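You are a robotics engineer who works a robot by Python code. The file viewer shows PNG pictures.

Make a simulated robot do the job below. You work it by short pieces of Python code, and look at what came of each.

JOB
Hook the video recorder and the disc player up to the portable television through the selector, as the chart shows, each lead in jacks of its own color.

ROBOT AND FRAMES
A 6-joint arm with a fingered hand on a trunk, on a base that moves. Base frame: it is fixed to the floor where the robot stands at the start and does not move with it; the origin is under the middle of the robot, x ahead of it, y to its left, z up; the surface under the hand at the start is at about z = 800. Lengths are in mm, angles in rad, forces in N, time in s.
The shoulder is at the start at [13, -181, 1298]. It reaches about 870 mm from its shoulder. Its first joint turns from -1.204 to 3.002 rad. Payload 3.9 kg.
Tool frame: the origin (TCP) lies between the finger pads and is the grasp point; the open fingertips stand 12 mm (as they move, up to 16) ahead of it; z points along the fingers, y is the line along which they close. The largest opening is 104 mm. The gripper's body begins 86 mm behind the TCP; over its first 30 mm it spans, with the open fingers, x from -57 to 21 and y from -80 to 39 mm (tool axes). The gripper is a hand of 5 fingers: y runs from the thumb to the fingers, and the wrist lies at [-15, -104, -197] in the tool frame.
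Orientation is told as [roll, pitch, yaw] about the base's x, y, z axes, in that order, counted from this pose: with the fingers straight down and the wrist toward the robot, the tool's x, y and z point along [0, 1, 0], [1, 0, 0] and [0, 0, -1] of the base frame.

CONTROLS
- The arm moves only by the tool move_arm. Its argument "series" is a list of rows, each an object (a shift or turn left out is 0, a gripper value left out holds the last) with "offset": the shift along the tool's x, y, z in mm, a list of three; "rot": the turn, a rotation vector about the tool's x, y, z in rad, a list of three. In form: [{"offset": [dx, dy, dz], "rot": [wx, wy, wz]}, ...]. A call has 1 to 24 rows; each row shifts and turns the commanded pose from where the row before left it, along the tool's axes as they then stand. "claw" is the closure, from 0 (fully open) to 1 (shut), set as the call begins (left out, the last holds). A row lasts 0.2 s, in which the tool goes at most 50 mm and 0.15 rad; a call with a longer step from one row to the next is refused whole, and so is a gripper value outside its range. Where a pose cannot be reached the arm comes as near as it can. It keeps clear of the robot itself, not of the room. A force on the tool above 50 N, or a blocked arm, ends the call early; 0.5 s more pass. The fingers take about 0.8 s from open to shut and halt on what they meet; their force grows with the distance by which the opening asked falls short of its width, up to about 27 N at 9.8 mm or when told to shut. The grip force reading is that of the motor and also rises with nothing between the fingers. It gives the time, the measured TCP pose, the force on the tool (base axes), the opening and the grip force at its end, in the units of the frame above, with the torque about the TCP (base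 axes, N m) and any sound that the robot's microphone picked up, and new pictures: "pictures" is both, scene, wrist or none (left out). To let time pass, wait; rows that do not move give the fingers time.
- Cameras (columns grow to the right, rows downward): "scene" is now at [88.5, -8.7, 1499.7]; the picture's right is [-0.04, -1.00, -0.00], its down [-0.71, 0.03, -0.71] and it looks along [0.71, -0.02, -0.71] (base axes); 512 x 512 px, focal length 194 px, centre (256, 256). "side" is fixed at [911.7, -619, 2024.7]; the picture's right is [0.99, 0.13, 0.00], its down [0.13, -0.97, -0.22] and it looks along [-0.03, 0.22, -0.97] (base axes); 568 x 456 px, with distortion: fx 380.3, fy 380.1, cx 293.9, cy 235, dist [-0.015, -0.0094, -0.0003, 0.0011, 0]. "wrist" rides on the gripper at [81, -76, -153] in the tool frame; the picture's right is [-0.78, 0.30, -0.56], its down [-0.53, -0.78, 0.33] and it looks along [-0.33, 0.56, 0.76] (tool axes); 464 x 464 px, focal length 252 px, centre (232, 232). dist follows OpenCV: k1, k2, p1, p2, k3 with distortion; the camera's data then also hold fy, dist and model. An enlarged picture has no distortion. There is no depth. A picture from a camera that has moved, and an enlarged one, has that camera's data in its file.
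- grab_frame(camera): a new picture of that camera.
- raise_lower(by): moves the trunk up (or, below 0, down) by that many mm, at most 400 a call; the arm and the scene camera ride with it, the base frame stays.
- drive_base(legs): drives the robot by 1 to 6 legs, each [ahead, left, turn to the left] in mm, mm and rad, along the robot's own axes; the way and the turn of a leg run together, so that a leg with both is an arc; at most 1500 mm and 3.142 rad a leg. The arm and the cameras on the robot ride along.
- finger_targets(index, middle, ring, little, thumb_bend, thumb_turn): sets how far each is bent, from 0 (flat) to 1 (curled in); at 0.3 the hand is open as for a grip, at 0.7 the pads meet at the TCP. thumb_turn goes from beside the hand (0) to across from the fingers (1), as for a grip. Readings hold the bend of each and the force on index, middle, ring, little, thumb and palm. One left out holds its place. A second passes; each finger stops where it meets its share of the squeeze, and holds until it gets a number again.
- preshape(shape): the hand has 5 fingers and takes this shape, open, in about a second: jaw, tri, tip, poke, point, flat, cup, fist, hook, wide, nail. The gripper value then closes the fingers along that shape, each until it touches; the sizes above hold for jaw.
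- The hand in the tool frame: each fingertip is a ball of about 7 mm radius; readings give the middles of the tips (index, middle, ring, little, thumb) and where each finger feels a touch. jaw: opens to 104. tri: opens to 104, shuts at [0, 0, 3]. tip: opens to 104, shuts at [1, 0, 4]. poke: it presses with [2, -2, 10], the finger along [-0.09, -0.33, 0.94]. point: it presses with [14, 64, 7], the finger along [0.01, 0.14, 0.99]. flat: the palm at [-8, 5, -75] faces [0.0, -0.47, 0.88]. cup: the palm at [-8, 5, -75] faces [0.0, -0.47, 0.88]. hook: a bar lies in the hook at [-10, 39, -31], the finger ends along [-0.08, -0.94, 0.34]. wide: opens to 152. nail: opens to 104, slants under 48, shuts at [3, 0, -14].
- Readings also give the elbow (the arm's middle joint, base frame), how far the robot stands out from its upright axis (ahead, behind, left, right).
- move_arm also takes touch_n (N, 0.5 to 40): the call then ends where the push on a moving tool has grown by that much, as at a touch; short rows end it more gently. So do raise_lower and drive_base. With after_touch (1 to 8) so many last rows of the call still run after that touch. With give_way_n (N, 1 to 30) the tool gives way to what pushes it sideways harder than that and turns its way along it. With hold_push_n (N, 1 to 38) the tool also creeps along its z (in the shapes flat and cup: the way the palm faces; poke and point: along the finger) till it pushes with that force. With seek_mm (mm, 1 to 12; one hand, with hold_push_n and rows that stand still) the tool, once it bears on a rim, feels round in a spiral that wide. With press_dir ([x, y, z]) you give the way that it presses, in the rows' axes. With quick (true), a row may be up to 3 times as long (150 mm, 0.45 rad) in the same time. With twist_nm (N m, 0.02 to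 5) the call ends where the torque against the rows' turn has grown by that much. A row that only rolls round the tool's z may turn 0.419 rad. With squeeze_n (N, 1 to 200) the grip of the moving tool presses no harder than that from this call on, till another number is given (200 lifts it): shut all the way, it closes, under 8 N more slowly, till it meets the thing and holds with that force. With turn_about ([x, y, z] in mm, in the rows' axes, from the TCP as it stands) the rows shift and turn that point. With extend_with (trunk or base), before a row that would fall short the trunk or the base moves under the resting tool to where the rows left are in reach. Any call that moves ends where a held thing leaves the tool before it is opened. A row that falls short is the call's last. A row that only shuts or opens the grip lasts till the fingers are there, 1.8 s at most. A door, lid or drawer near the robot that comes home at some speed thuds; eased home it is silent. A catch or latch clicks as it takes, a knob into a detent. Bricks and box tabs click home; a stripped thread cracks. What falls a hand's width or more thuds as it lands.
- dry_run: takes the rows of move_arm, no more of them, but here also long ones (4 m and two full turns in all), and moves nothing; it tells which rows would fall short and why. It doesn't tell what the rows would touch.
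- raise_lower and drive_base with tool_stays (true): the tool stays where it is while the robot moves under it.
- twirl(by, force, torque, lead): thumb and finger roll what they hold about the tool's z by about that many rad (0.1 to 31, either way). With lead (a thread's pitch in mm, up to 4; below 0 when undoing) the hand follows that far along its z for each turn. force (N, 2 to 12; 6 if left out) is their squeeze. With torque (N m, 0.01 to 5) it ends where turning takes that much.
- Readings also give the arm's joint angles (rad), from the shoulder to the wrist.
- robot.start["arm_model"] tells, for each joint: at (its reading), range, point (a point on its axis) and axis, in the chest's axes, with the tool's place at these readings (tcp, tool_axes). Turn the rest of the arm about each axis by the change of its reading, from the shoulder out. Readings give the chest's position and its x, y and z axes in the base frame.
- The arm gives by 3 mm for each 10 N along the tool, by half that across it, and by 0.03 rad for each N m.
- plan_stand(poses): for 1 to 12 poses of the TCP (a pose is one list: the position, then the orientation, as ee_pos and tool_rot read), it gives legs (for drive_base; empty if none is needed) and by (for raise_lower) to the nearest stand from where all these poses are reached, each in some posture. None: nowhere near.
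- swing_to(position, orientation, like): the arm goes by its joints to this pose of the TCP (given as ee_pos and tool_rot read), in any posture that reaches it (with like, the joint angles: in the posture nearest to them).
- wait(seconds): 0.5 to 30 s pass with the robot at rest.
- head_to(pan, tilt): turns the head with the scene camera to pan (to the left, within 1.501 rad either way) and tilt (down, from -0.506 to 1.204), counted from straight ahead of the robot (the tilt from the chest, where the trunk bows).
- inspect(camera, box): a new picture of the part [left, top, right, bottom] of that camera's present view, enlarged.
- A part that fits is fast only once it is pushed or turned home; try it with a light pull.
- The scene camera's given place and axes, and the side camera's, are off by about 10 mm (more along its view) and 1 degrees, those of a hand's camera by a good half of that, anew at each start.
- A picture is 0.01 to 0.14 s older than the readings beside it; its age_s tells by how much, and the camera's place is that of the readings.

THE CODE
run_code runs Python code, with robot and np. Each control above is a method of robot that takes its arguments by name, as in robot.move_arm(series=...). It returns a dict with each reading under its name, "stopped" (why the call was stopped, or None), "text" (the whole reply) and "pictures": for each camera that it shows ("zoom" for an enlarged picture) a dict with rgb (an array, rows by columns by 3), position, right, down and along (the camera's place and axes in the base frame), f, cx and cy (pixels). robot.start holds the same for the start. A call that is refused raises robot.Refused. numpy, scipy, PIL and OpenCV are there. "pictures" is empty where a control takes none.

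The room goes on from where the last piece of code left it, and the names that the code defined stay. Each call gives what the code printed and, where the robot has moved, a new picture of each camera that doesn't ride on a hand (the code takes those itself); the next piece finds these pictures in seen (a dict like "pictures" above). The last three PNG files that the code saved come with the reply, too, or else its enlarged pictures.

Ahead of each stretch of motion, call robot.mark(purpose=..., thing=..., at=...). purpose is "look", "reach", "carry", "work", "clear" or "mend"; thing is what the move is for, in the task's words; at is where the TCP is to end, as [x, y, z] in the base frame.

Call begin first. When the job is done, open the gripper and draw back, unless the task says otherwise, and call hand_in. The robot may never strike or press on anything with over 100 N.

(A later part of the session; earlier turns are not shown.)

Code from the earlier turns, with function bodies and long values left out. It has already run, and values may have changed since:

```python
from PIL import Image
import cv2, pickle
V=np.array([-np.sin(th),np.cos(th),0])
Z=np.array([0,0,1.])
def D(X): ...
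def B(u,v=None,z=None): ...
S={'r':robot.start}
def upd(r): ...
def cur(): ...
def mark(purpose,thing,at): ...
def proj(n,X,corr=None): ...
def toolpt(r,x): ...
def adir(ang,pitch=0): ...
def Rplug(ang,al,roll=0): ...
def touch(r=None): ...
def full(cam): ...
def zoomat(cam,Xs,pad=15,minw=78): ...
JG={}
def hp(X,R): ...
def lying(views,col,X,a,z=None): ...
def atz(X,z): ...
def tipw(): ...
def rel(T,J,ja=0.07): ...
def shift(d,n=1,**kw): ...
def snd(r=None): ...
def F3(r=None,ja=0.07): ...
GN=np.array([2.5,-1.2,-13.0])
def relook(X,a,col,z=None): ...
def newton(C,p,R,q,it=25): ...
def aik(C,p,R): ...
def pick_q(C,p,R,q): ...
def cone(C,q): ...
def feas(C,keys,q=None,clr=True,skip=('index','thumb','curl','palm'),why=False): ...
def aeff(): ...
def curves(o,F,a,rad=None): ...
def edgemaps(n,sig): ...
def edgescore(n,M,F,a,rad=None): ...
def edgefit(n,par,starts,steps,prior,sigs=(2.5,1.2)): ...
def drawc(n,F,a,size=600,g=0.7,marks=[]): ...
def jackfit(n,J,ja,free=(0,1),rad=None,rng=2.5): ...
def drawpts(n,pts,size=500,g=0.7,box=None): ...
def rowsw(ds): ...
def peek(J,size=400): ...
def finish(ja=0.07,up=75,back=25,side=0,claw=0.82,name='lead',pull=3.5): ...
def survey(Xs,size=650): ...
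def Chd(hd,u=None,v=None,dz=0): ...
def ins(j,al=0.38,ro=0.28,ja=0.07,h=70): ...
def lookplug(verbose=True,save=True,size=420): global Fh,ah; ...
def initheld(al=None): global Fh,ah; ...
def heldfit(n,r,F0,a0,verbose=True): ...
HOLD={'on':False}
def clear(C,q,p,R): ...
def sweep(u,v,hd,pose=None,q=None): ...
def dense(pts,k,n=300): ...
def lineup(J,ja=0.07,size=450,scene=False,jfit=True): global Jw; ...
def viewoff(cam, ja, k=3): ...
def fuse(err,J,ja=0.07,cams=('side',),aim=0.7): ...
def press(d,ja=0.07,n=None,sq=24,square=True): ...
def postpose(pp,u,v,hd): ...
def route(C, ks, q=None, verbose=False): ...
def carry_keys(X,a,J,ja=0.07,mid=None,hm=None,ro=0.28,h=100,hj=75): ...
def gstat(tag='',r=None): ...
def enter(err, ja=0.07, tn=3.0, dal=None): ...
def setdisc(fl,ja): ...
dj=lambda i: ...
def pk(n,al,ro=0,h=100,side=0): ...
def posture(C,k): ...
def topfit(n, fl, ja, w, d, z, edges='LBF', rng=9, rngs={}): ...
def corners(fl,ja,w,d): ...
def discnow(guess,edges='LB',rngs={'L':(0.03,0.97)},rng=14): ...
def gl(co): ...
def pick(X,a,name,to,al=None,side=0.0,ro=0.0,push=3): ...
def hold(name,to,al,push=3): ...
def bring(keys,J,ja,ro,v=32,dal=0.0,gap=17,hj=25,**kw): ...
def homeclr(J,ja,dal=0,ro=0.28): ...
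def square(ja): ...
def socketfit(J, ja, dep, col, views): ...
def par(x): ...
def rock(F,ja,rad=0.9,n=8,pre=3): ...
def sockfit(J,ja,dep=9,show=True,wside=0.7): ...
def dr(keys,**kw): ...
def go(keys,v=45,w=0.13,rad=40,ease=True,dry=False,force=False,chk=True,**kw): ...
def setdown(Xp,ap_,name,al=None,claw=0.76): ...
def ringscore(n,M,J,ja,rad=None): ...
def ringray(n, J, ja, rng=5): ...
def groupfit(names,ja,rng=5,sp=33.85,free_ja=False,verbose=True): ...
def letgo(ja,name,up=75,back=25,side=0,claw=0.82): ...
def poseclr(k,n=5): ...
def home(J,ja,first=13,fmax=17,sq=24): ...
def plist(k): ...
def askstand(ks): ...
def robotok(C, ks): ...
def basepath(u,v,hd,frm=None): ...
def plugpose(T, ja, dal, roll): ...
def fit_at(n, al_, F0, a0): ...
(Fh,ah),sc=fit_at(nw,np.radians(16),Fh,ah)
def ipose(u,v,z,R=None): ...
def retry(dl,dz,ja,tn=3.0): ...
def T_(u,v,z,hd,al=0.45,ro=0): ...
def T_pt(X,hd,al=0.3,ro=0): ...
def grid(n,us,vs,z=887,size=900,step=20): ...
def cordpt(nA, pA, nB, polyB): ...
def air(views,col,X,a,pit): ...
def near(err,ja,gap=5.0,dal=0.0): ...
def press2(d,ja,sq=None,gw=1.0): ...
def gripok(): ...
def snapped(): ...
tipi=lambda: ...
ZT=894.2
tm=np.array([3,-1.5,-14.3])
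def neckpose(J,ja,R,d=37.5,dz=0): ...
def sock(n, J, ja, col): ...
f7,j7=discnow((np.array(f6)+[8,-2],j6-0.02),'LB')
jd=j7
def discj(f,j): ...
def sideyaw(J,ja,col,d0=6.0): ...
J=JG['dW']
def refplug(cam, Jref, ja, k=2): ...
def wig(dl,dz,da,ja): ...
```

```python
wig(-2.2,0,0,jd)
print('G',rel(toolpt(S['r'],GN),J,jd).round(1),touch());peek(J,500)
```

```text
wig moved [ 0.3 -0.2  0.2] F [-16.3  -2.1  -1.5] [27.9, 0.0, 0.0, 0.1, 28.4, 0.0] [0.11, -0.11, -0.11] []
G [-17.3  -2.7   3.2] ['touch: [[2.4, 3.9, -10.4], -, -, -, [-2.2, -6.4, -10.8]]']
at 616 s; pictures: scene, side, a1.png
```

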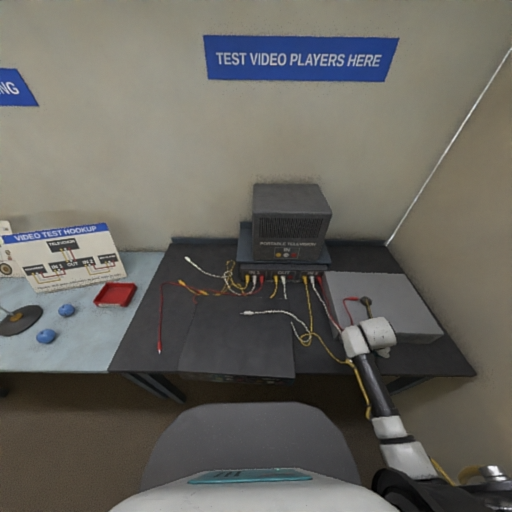

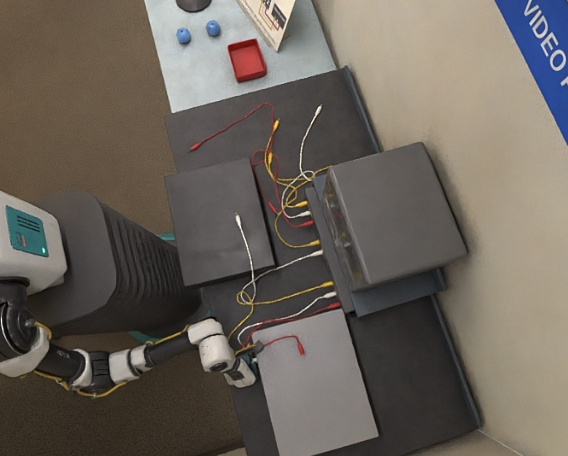

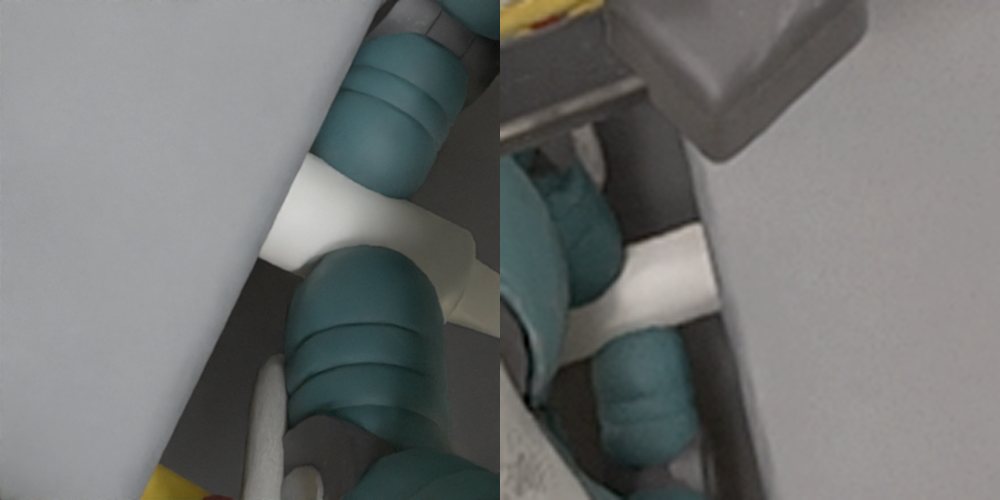

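```python
r=press2(2.5,jd,gw=1.0)
print('G',rel(toolpt(S['r'],GN),J,jd).round(1),touch(),r['moment']);peek(J,500)
```

```text
press: moved [-0.4  0.2  1.5] F [-19.3  -1.    0.1] [27.2, 0.1, 0.0, 0.1, 29.5, 0.1] [] None
G [-17.7  -2.5   4.7] ['touch: [[2.1, 4.7, -9.9], -, -, -, [-2.5, -6.8, -11.1]]'] [0.15, -0.13, -0.11]
at 616 s; pictures: scene, side, a1.png
```

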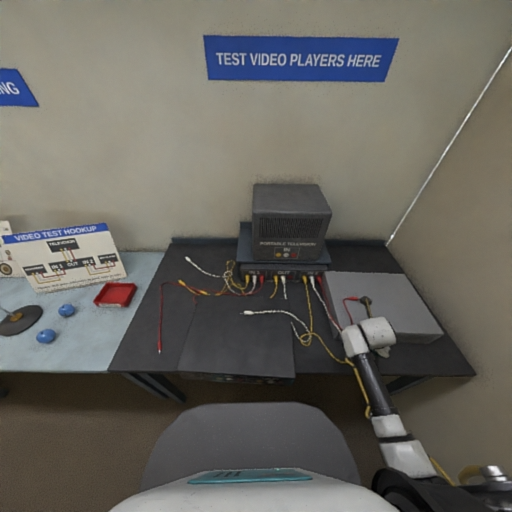

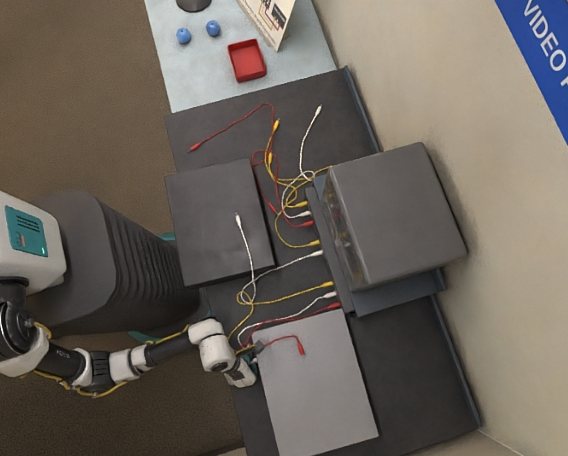

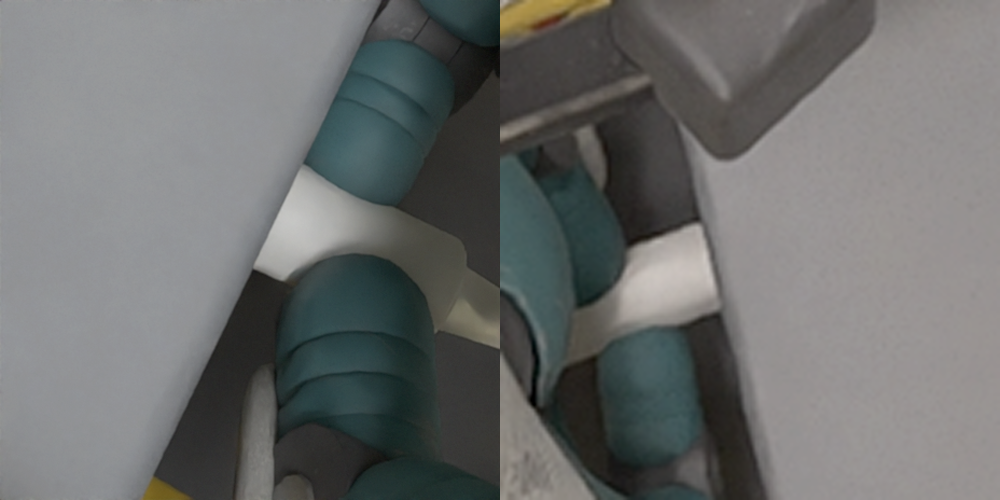

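```python
def toneck(J,ja,R,d=37.0,name='lead',dl=0.0,dz=0.0):
    a=adir(ja);f=F3(ja=ja);k=neckpose(J+adir(ja+np.pi/2)*dl,ja,R,d,dz);mark('mend',name,k[0]);HOLD['on']=False
    dd=(a*f[0]+adir(ja+np.pi/2)*f[1]+Z*f[2])/1.7
    r=upd(robot.move_arm(series=rowsw([dd/2,dd/2])));print('eased',F3(ja=ja))
    r=upd(robot.move_arm(series=[{}]*2,claw=0.85));print('open',r['finger_gap'],r['finger forces'],F3(ja=ja))
    r=go([k],v=10,w=0.08,force=True);print('at neck',F3(ja=ja),touch(),rel(toolpt(r,tm),J,ja).round(1))
    n=zoomat('wrist',[J-a*45,J],pad=20);n2=zoomat('side',[J-a*20],pad=6)
    Image.fromarray(np.hstack([drawpts(n,proj(n,[J,J-a*d]),520),drawpts(n2,proj(n2,[J,J-a*d]),520)])).save('a1.png')
Rn=Rplug(jd,0.40,0.25);toneck(J,jd,Rn,37.0,'white lead',dl=0.7,dz=0.8)
```

```text
eased [-2.6 -1.3 -3.8]
open 17.4 [0.1, 0.0, 0.0, 0.0, 0.0, 0.0] [-0.5 -2.4  0.2]
at neck [ 0.6 -1.9  2.6] [] [-37.7   0.3   2.4]
at 620 s; pictures: scene, side, a1.png
```

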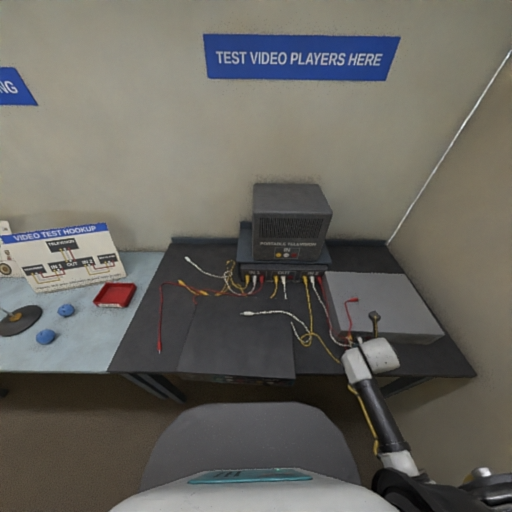

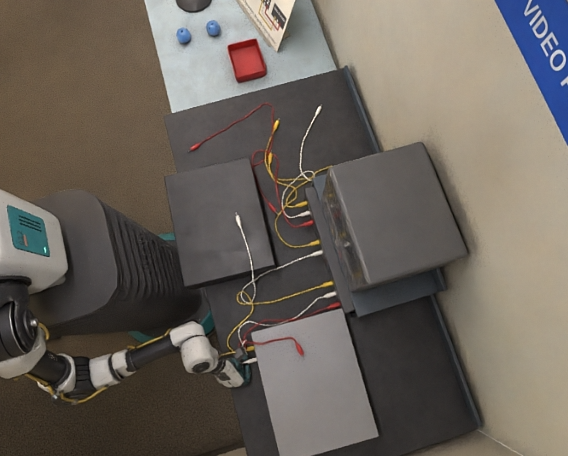

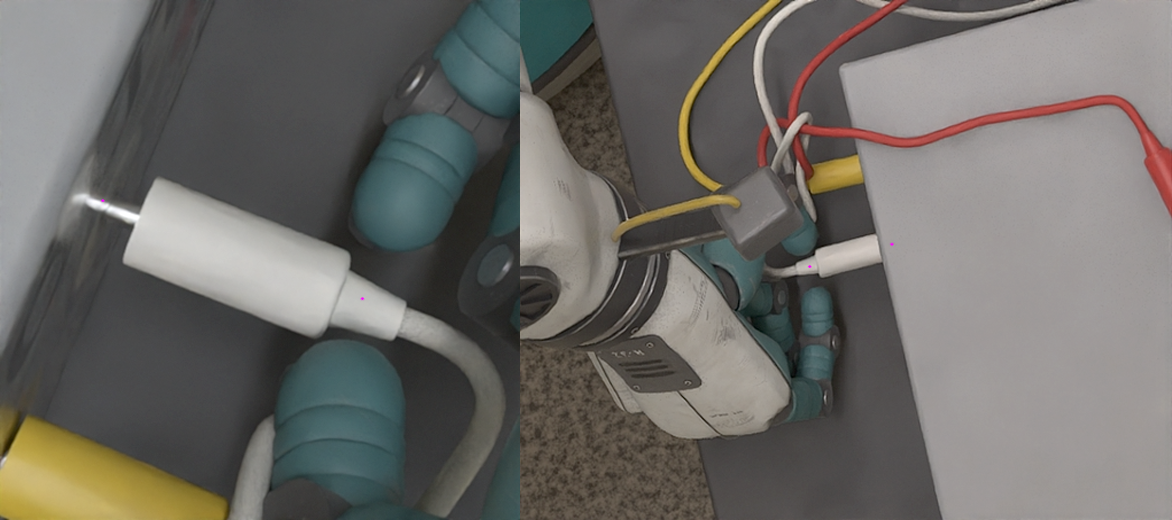

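```python
r=upd(robot.move_arm(series=rowsw([-Z*1.0-adir(jd)*0.5,0*Z]),claw=1.0,squeeze_n=14));gstat();print(F3(ja=jd))
mark('work','white lead, disc player OUT',cur()[0]+adir(jd)*7)
if gripok():
    r=press2(9,jd,gw=0)
    if gripok() and not snapped() and -F3(ja=jd)[0]<13: r=press2(4,jd,gw=0)
gstat()
n=zoomat('wrist',[J-adir(jd)*45,J],pad=20);n2=zoomat('side',[J-adir(jd)*20],pad=6)
Image.fromarray(np.hstack([drawpts(n,proj(n,[J,J-adir(jd)*37]),520),drawpts(n2,proj(n2,[J,J-adir(jd)*37]),520)])).save('a1.png')
```

```text
t 621.6 gap 3.3 ff 3.8 3.1 mot 14.2 tips [  3.1   6.3 -14.2] [  2.1 -11.3 -15.7] ['touch: [[4.5, 1.9, -14.4], -, -, -, [3.7, -4.7, -13.7]]'] 0.75 0.5
[-1.5 -1.  -0.1]
press: moved [4.1 1.  0. ] F [-10.6  -2.1   1.9] [14.3, 0.0, 0.0, 0.0, 11.1, 0.0] ['heard: snap'] None
 t 623.2 gap 1.2 ff 14.3 11.1 mot 13.5 tips [  4.7   6.5 -13.5] [  0.7 -10.2 -15.8] ['touch: [[5.3, 1.8, -14.0], -, -, -, [2.0, -3.9, -15.7]]'] 0.76 0.5
at 623 s; pictures: scene, side, a1.png
```

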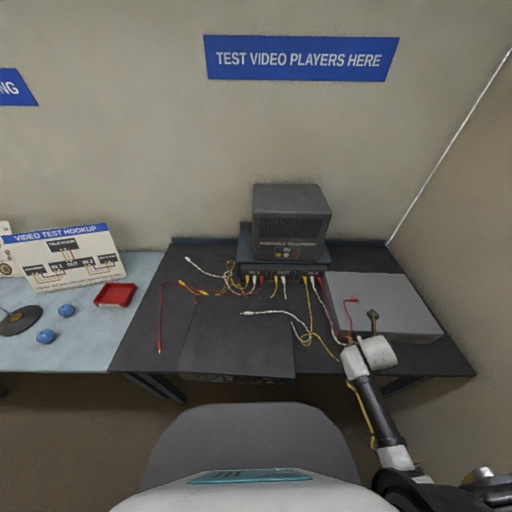

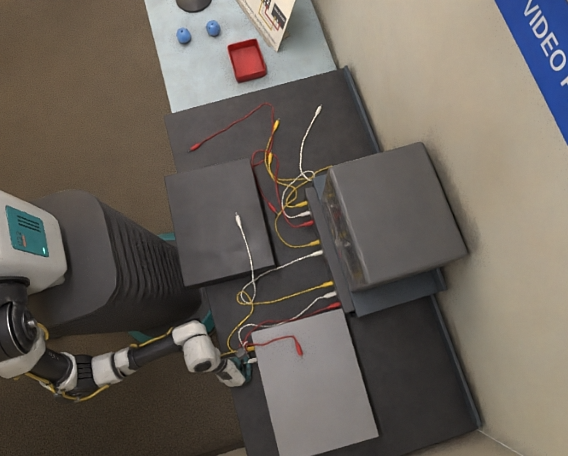

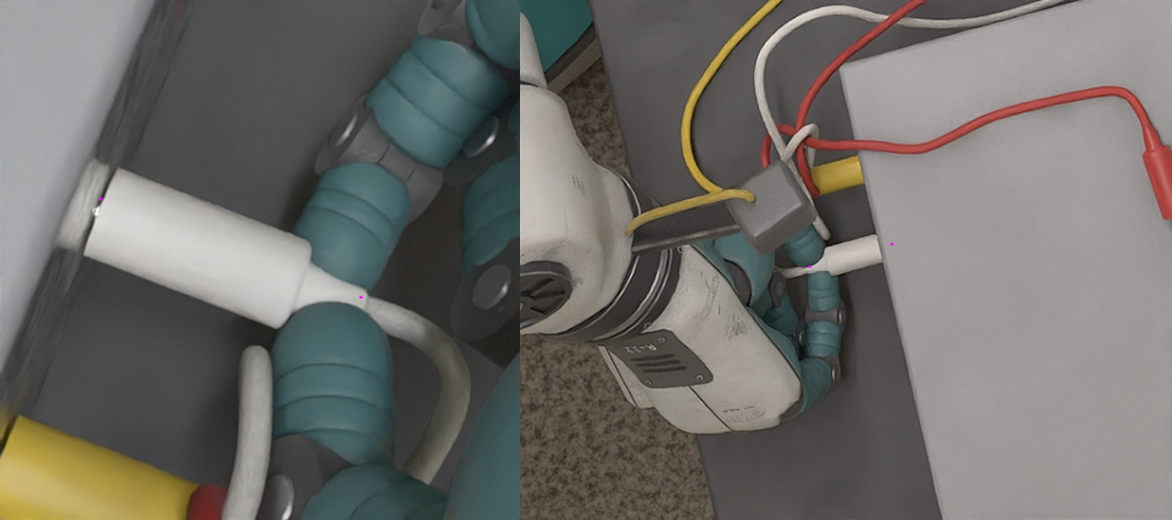

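```python
r=press2(2,jd,gw=0)
n=zoomat('wrist',[J-adir(jd)*20,J,JG['dY']],pad=12);a1_=drawpts(n,[],520)
f=F3(ja=jd);r=shift(-adir(jd)*((-f[0])/1.45+3.0),3);print('pull',F3(ja=jd),r['finger forces'],snd())
n=zoomat('wrist',[J-adir(jd)*20,J,JG['dY']],pad=12)
Image.fromarray(np.hstack([a1_,drawpts(n,[],520)])).save('a1.png')
```

```text
press: moved [ 1.2 -0.3  0. ] F [-11.4  -0.5   1.8] [14.2, 0.1, 0.1, 0.1, 12.2, 0.0] [] None
pull [ 4.2 -1.7  0.5] [11.2, 0.0, 0.0, 0.1, 9.4, 0.0] []
at 625 s; pictures: scene, side, a1.png
```

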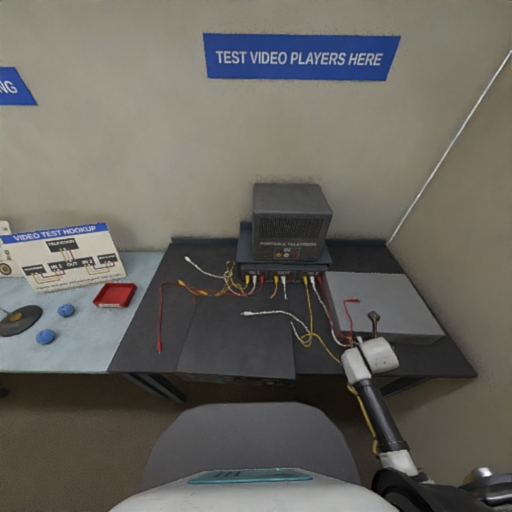

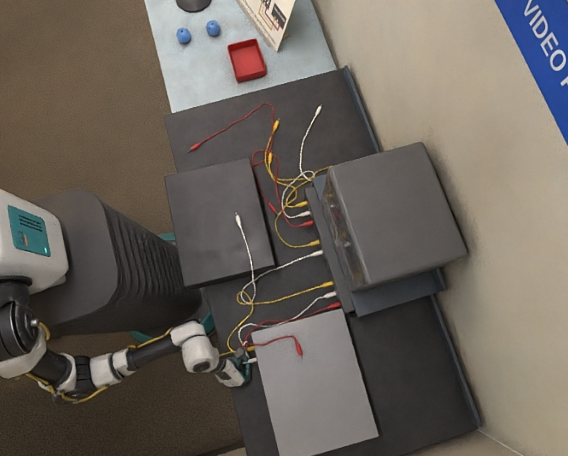

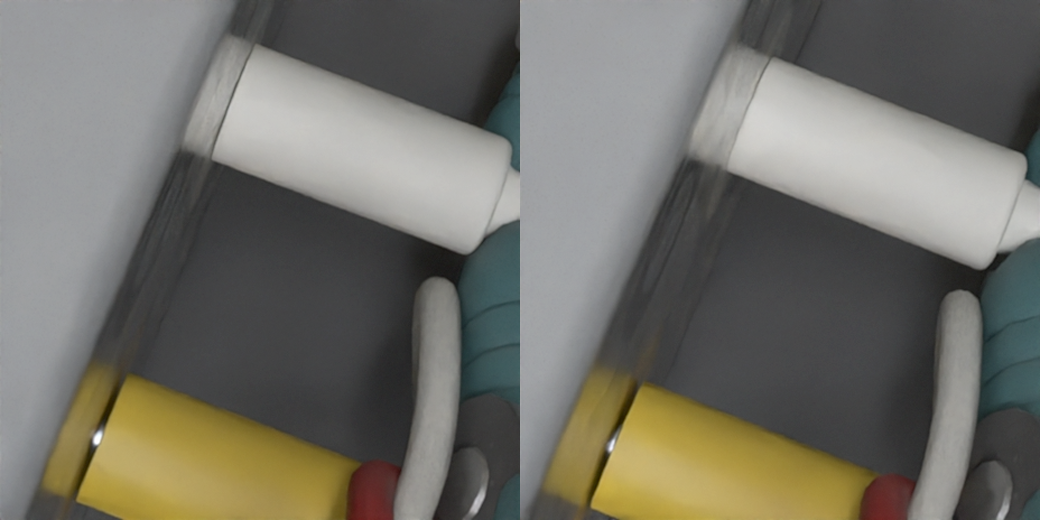

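```python
letgo(jd,'white lead',up=105,back=15,side=-8,claw=0.82);print(S['r']['force'])
n=zoomat('wrist',[J-adir(jd)*70,JG['dR'],JG['dY']+V*50],pad=20);n2=zoomat('side',[B(430,-870,850),B(700,-1030,850)],pad=3)
Image.fromarray(drawpts(n,[],700)).save('a2.png');k_=grid(n2,(440,700),(-1040,-860),z=891,size=800)
```

```text
open gap 19.0 [0.0, 0.0, 0.1, 0.0, 0.0, 0.1] [-0.7 -0.1 -0.8] []
[]
[-0.4, -0.2, -0.1]
at 630 s; pictures: scene, side, a2.png, a1.png
```

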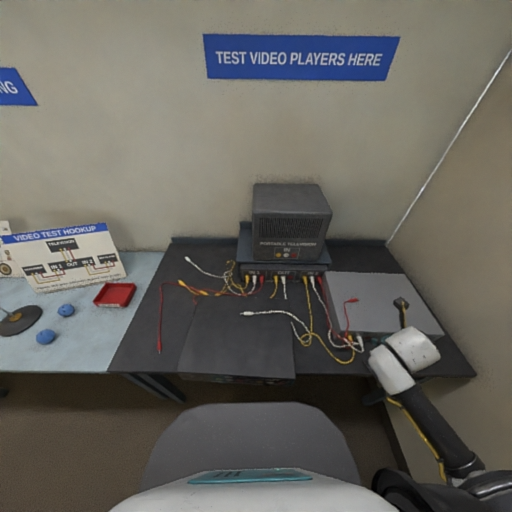

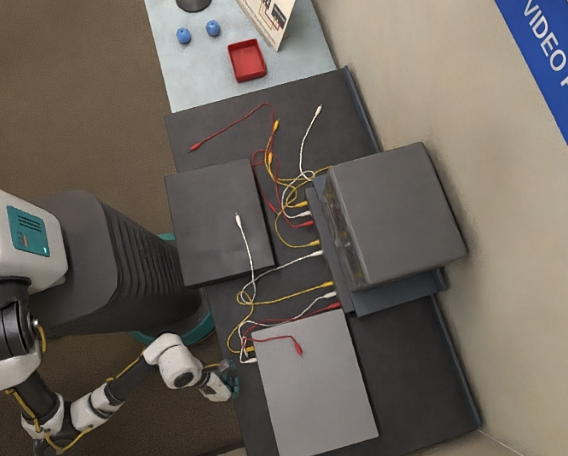

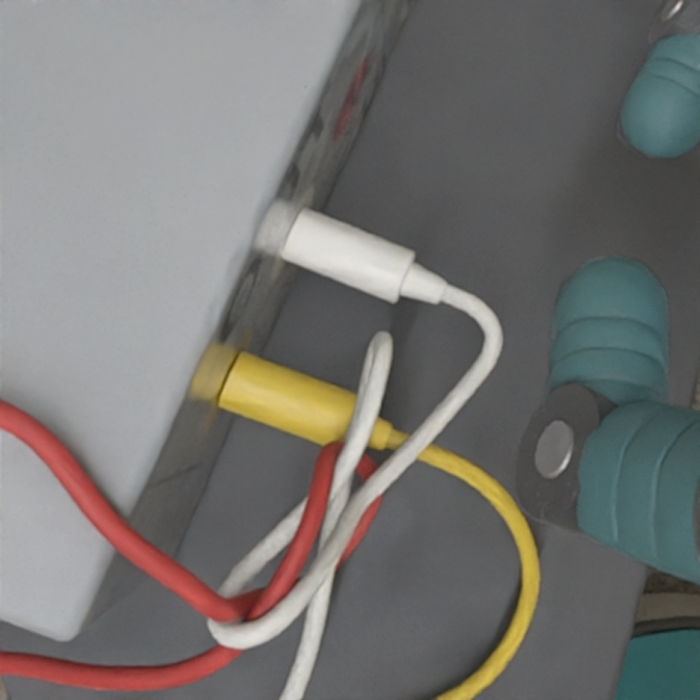

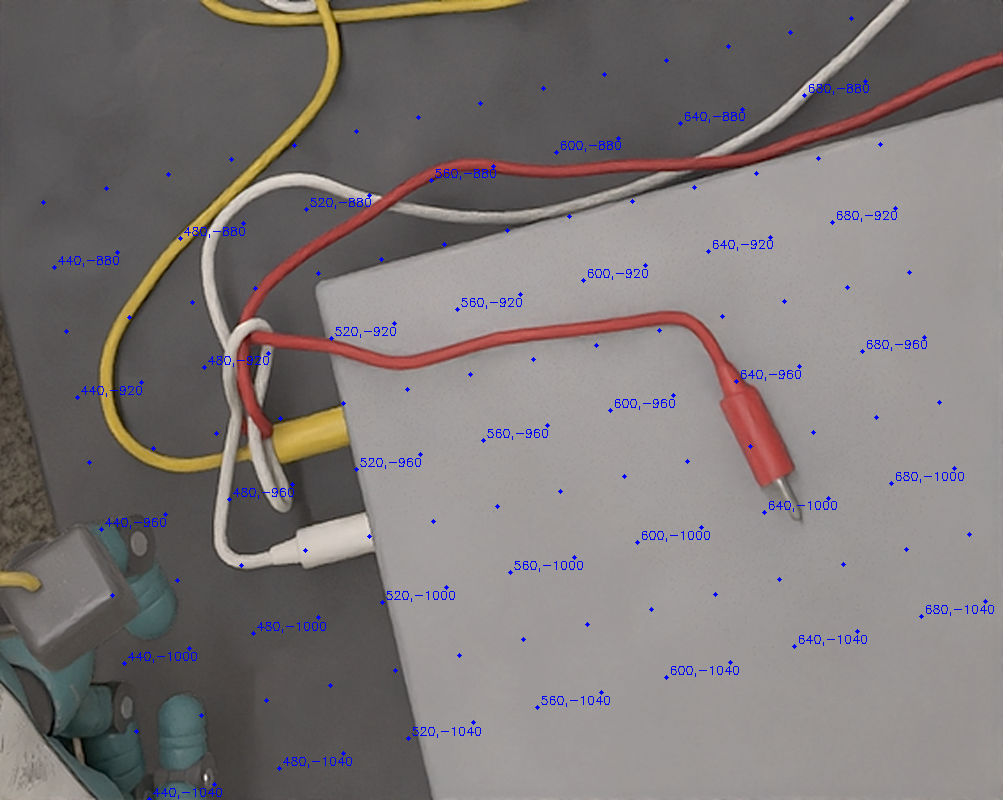

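```python
Xr,ar,s2=lying([n2],'r',B(641,-974,ZT),np.radians(-78),z=ZT);print(D(Xr).round(1),np.degrees(ar))
piv=Xr-adir(ar)*50;ALW=0.45;half=20.0
def pushpose(pa,hh,gap,z):
    # index tip 'gap' from the axis of a plug at heading pa; hand heading hh
    Xm=piv+adir(pa)*50;I=Xm+adir(pa-np.pi/2)*gap;return hp(atz(I+adir(hh+np.pi/2)*half,z),Rplug(hh,ALW))
h0,h1=np.radians(-52),np.radians(-38)
k0=pushpose(ar,h0,16.5,935);k1=pushpose(ar,h0,16.5,898.5);k2=pushpose((ar+h1)/2,(h0+h1)/2,13.2,898.5);k3=pushpose(h1,h1,13.2,898.5)
p,R=cur();via=[T_(545,-990,985,-22,ALW),(k0[0]+Z*30,k0[1]),k0]
o=go(via+[k1,k2,k3],dry=True)
```

```text
[ 642.  -973.9  894.2] -75.63595992799726
  robot: ok
n 12 err 0 margin 0.1 maxdq 0.24 end [ 0.65  0.03  0.    0.73 -0.72 -1.58  2.53] | clear [('curl-disc', 8, 9), ('thumb-disc', 11, 9), ('index-disc', 12, 9), ('palm-disc', 29, 9)]
  min cone 0.27
at 630 s; pictures: scene, side
```

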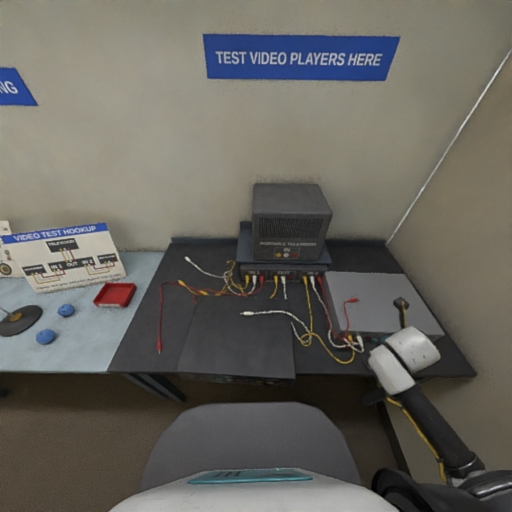

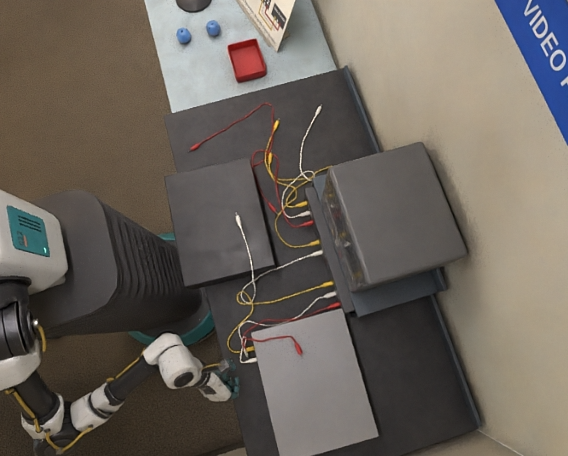

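```python
ALW=0.43
k0=pushpose(ar,h0,16.5,935);k1=pushpose(ar,h0,16.5,899);k2=pushpose((ar+h1)/2,(h0+h1)/2,13.2,899);k3=pushpose(h1,h1,13.2,899)
via=[T_(545,-990,985,-22,ALW),(k0[0]+Z*30,k0[1]),k0]
mark('reach','red lead',k3[0])
r=go(via,v=42,rad=25,claw=0.75);print(r['force'],r['finger_gap'],r['fingertips'][0],r['fingertips'][4])
Xr2,ar2=relook(Xr,ar,'r')
print('index tip rel plug',rel(toolpt(r,np.array(r['fingertips'][0])),Xr2,ar2).round(1),'thumb',rel(toolpt(r,np.array(r['fingertips'][4])),Xr2,ar2).round(1))
```

```text
[0.2, -0.2, -0.4] 26.5 [1.9, 20.9, -14.5] [1.7, -20.7, -14.8]
plug [ 642.6 -971.8  894.2] -73.8 shift [-1.8  1.1  0. ] score 316
index tip rel plug [  4.1 -17.2  43.6] thumb [-11.6  21.3  43.7]
at 633 s; pictures: scene, side, a1.png
```

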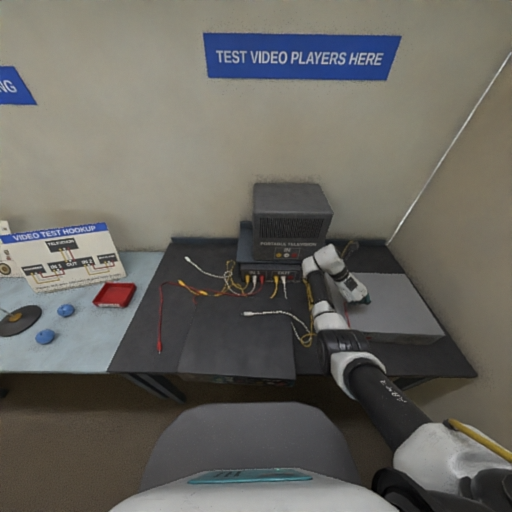

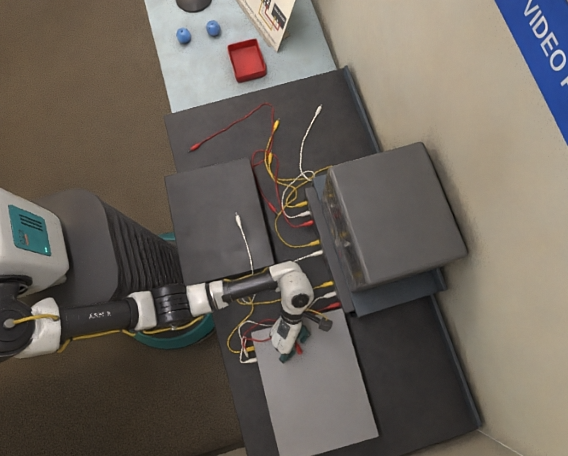

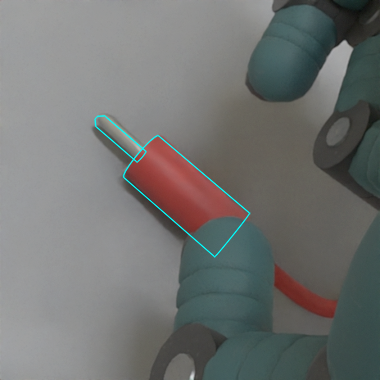

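```python
r=go([k1,k2,k3],v=12,w=0.07,rad=4,force=True);print(r['force'],touch(),D(toolpt(r,GN)).round(1))
Xg=atz(toolpt(r,GN),ZT)-adir(h1+np.pi/2)*6.5
Xr3,ar3=relook(Xg,h1,'r');print('G rel plug',rel(toolpt(r,GN),Xr3,ar3).round(1))
```

```text
[0.8, -1.4, 1.1] [] [ 670.5 -948.9  898.1]
plug [ 665.3 -954.4  894.2] -48.9 shift [-0.7 -1.1  0. ] score 370
G rel plug [-0.7  7.5  3.9]
at 635 s; pictures: scene, side, a1.png
```

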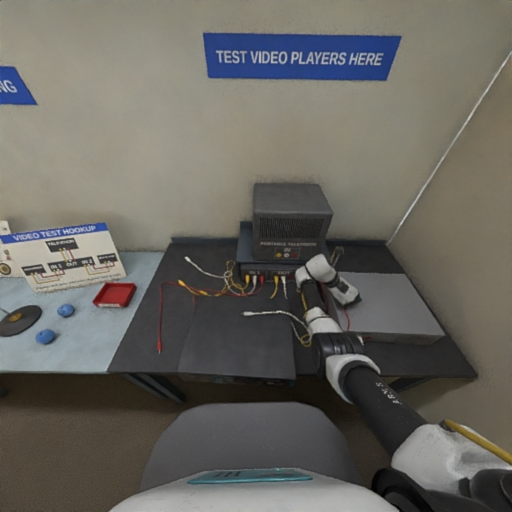

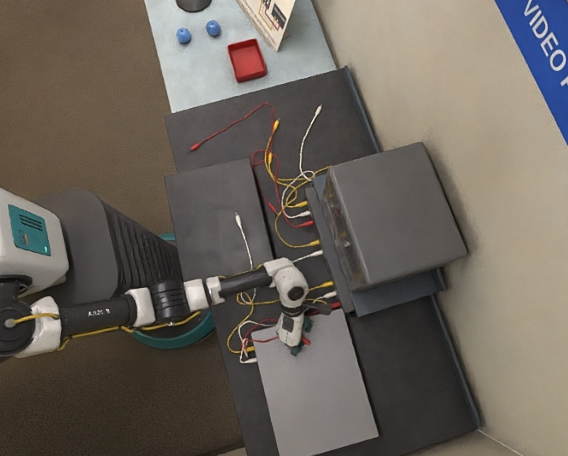

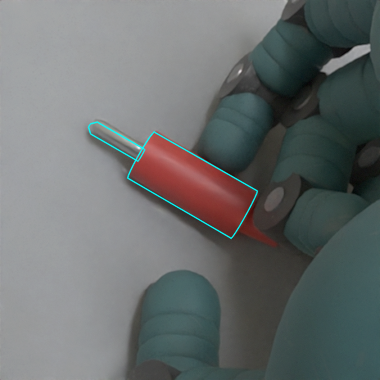

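```python
g=toolpt(S['r'],GN);hh=np.radians(-45)
r=go([hp(atz(g-adir(hh)*0.5,897.5),Rplug(hh,ALW))],v=10,w=0.07,force=True)
r=upd(robot.move_arm(series=[{}]*3,hold_push_n=3,press_dir=[float(x) for x in cur()[1].T@(-Z)]));print(D(toolpt(r,GN)).round(1),r['force'],touch())
J=JG['dR']
if toolpt(r,GN)[2]<898: print(hold('red lead',plugpose(J,jd,0,0.25)[0],ALW))
```

```text
[ 670.7 -948.7  897.7] [-0.1, 0.9, 3.8] ['touch: [[-1.1, 17.0, -8.0], -, -, -, [-2.0, -23.4, -7.7]]']
shut G [ 672.8 -947.8  896.1] gap 8.6 [5.6, 0.0, 0.0, 0.0, 3.9, 0.0] ['touch: [[2.5, 7.0, -11.8], -, -, -, [1.3, -8.2, -14.2]]'] [-1.5, -0.9, 2.4]
lifted [8.2, 0.0, 0.0, 0.0, 8.2, 0.1] ['touch: [[3.8, 3.7, -13.6], -, -, -, [2.4, -7.7, -14.1]]']
held [18.0]: ahead 12.3 off [-1.4 -2.   2.9] al 23.7 yaw -2.9
True
at 639 s; pictures: scene, side, a1.png
```

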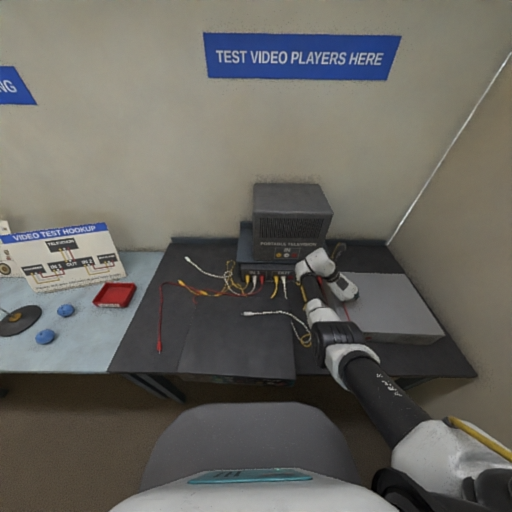

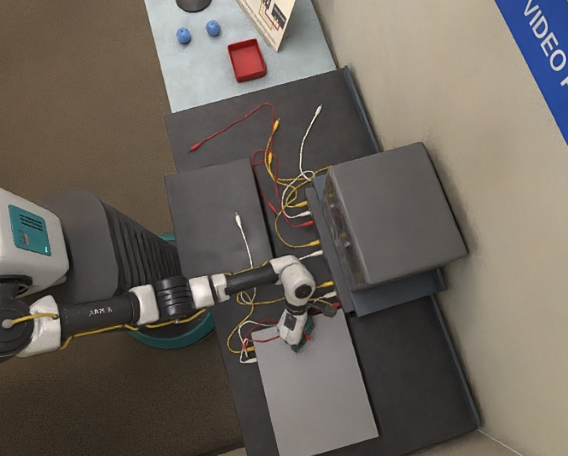

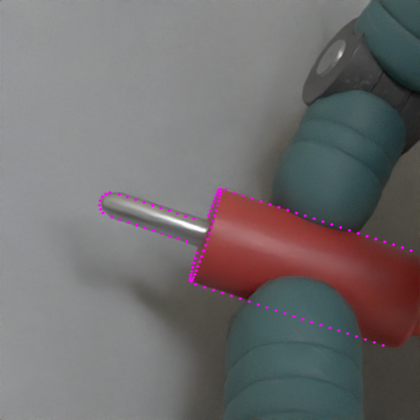

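```python
RO=0.25
kA=plugpose(B(655,-1010,925),np.radians(-35),0,0.05);kB=plugpose(B(575,-1055,930),np.radians(-18),0,0.12);kC=plugpose(J-adir(jd)*30+Z*75-V*22,jd-0.08,0,RO);kD=plugpose(J-adir(jd)*28+Z*35-V*10,jd,0,RO)
keys=[kA,kB,kC,kD]
o=go(keys+[plugpose(J-adir(jd)*17,jd,0,RO)],dry=True);print(homeclr(J,jd,0,RO))
if dr(keys)=='ok':
    r=go(keys,v=26,w=0.10,rad=25);print(r['force'],r['finger forces'],snd())
    nw=lookplug(save=False);p,R=cur()
    n2=zoomat('side',[B(430,-900,890),B(560,-1070,890)],pad=5);nw2=full('wrist')
    Image.fromarray(np.hstack([drawc(nw,p+R@Fh,R@ah,500),drawpts(n2,[],500),drawpts(nw2,[],500)])).save('a1.png')
```

```text
robot: ok
n 9 err 0 margin 0.28 maxdq 0.3 end [-0.34  0.47  0.    1.82 -0.07 -1.24  2.1 ] | clear [('plug-disc', 16, 8), ('curl-disc', 27, 0), ('index-disc', 29, 0)]
  min cone 0.31
(np.float64(0.75), [('thumb-disc', 1), ('index-disc', 4), ('palm-disc', 17)])
[0.6, 0.4, 0.7] [9.1, 0.0, 0.0, 0.1, 9.6, 0.0] []
held [18.2]: ahead 13.1 off [-1.  -1.2  3.1] al 18.5 yaw 1.0
at 643 s; pictures: scene, side, a1.png
```

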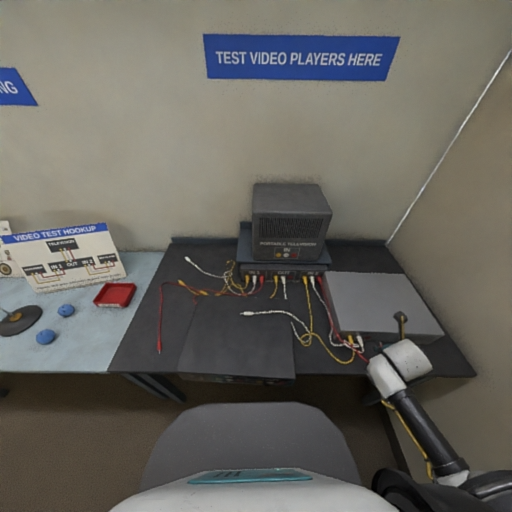

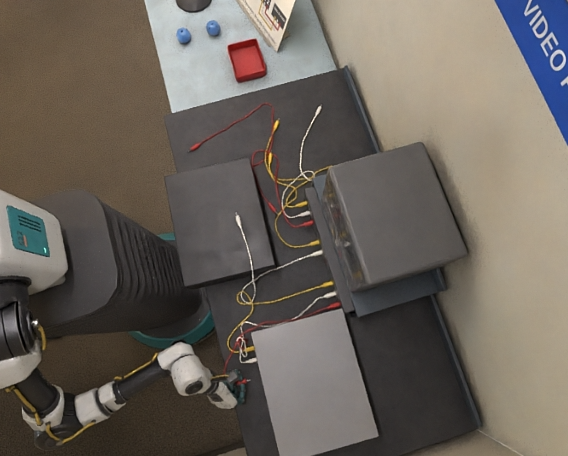

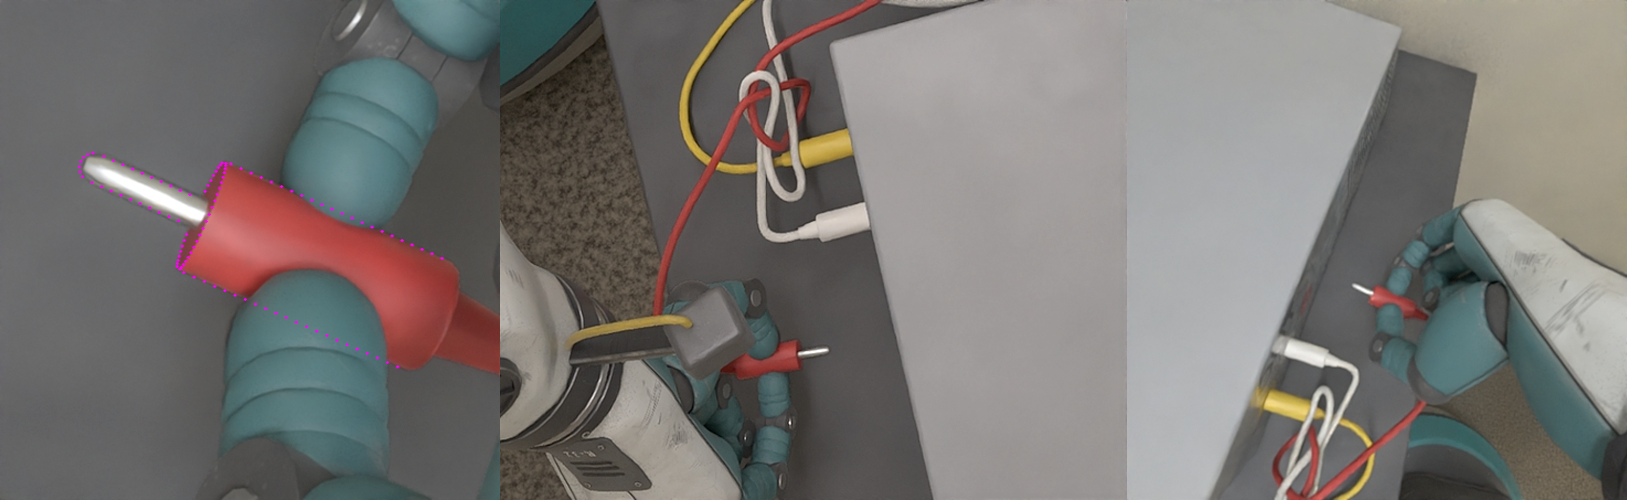

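```python
f8,j8=discnow((np.array(f7),j7),'LB');setdisc(f8,j8);discj(f8,j8);jd=j8;J=JG['dR']
r=go([plugpose(J-adir(jd)*20+Z*14,jd,0,RO),plugpose(J-adir(jd)*12+Z*0.5,jd,0,RO)],v=16,w=0.08,rad=8);print(r['force'],r['finger forces'],touch())
def lineup2(J,Jref,ja,size=400):
    nw=lookplug(save=False);p,R=cur();e0=rel(tipw(),J,ja);print('model tip',e0.round(1),'axis',rel(R@ah,0,ja).round(2))
    ims=[drawc(nw,p+R@Fh,R@ah,size)];nr,sh,im=refplug('wrist',Jref,ja);ims.append(cv2.resize(im,(size,size)))
    n_,m,vals,(n,Fs,a_)=viewoff('side',ja);print('side held',n_.round(2),vals[:,0].round(1),m[1].round(1));ims.append(cv2.resize(drawc(n,Fs,a_,size),(int(size*1.25),size)))
    ns,shs,im=refplug('side',Jref,ja);ims.append(cv2.resize(im,(int(size*1.25),size)))
    print('lateral by wrist %.1f by side %.1f'%(e0[1]-nr[1]*sh[0],e0[1]+n_[1]*m[0]-ns[1]*shs[0]))
    Image.fromarray(np.hstack(ims)).save('a1.png');return e0
e0=lineup2(J,JG['dW'],jd)
```

```text
disc (np.float64(518.9), np.float64(-903.2)) 0.0381 0.18 corner moves [[9.2, -0.5], [-2.2, -1.1], [9.7, -9.2], [-1.7, -9.8]]
[0.0, -0.9, -0.8] [9.3, 0.0, 0.0, 0.1, 9.6, 0.0] ['touch: [[3.5, 5.2, -12.0], -, -, -, [3.9, -6.8, -13.4]]']
held [21.8]: ahead 13.4 off [-1.1 -1.4  3.2] al 19.0 yaw 0.9
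model tip [-9.7 -1.3 -2.3] axis [ 1.    0.   -0.02]
wrist ref: normal [-0.   -1.   -0.01] shift [-1.4  1.1] score 16.9
side held [ 0.  -1.   0.1] [1.1 1.1 1.2] -1.8
side ref: normal [-0.   -1.    0.07] shift [-0.6 -4.6] score 23.0
lateral by wrist -2.7 by side -2.9
at 644 s; pictures: scene, side, a1.png
```

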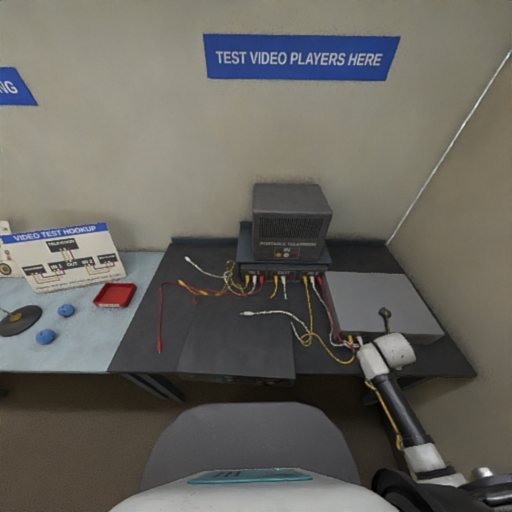

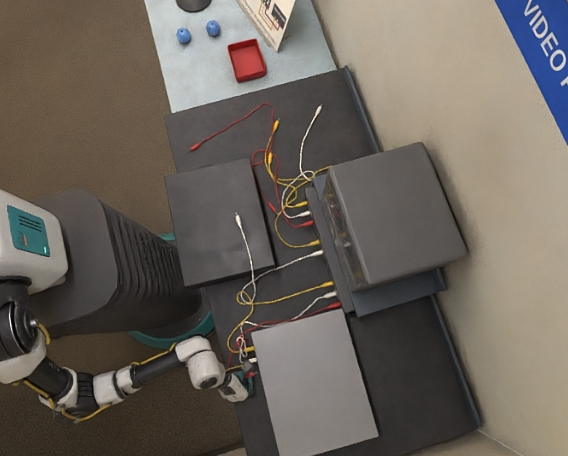

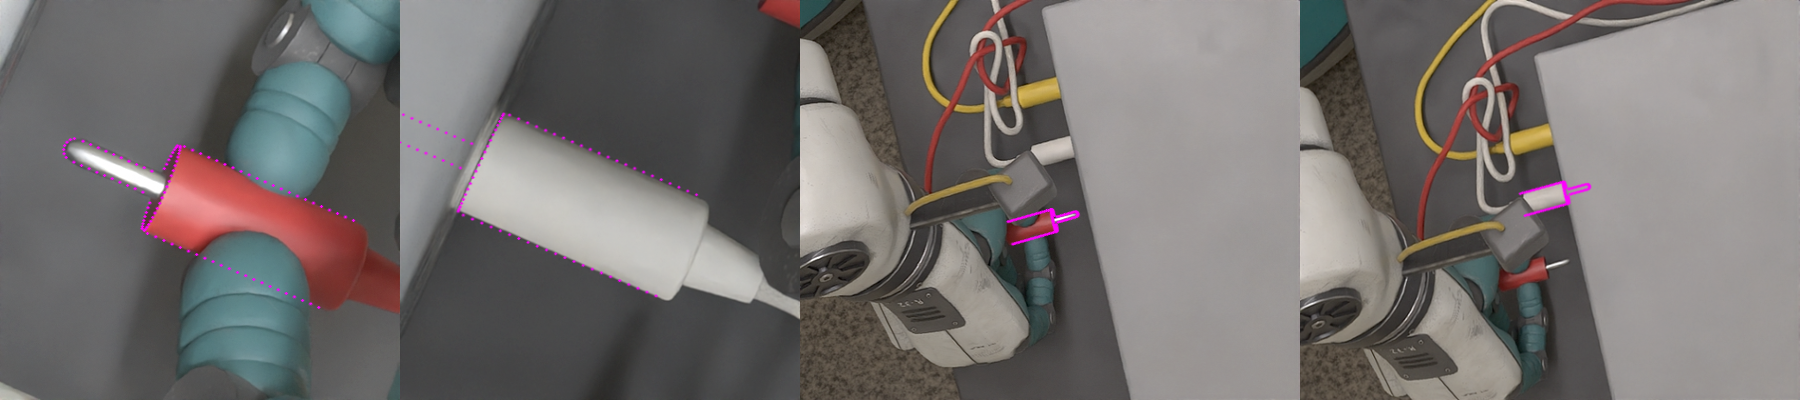

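```python
mark('work','red lead, disc player OUT',plugpose(J+adir(jd)*14,jd,0,RO)[0])
dep=enter(np.array([-10.3,-2.8,-2.8]),jd,tn=3.0,dal=0.0)
e0=lineup2(J,JG['dW'],jd)
```

```text
enter: stopped True moved [15.8  2.4  2.1] depth 5.5 F [ 2.2 -0.7  0.2] [17.2, 0.1, 0.1, 0.1, 17.4, 0.1] []
held [19.3]: ahead 12.2 off [-1.1 -0.5  2.9] al 20.6 yaw 0.8
model tip [ 4.8  0.4 -0.9] axis [ 1.    0.01 -0.02]
wrist ref: normal [ 0. -1. -0.] shift [-0.9 -2.6] score 13.0
side held [ 0.01 -1.    0.09] [-5.  -4.9 -4.8] 3.7
side ref: normal [-0.   -1.    0.07] shift [-0.6 -4.7] score 19.8
lateral by wrist -0.4 by side 4.7
at 646 s; pictures: scene, side, a1.png
```

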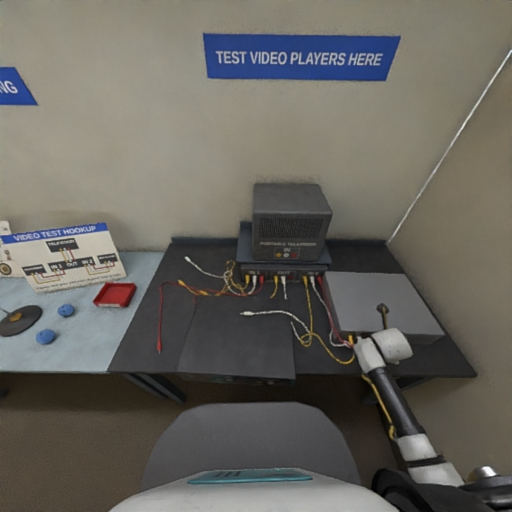

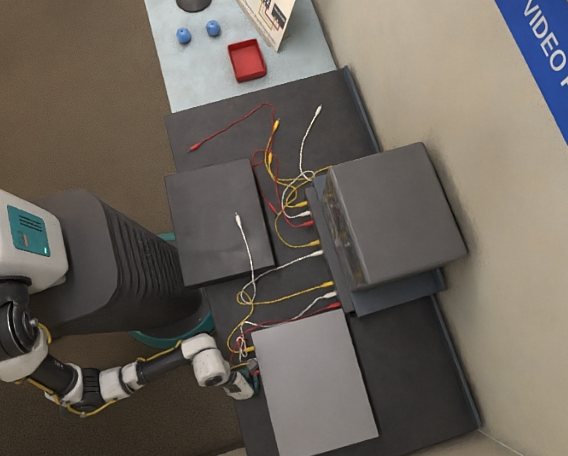

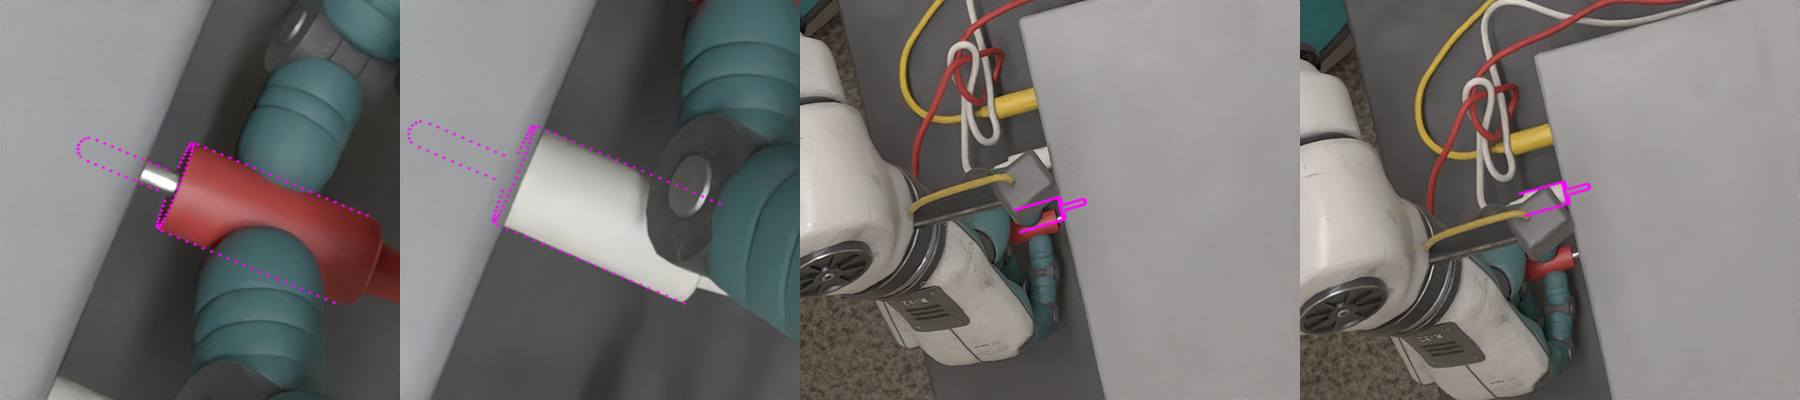

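```python
r=press2(8,jd)
if gripok() and not snapped() and -F3(ja=jd)[0]<11: r=press2(5,jd,sq=26)
print('G',rel(toolpt(S['r'],GN),J,jd).round(1),touch());peek(J,500)
```

```text
press: moved [ 4.4 -0.5 -0.5] F [-7.1  0.   0.4] [20.3, 0.0, 0.0, 0.0, 20.6, 0.0] [] None
press: moved [2.9 0.4 0.4] F [-10.7   1.1   0.8] [23.1, 0.1, 0.0, 0.0, 23.3, 0.1] [] None
G [-13.9  -1.1   2.6] ['touch: [[3.4, 4.5, -10.3], -, -, -, [3.2, -7.0, -11.1]]']
at 648 s; pictures: scene, side, a1.png
```

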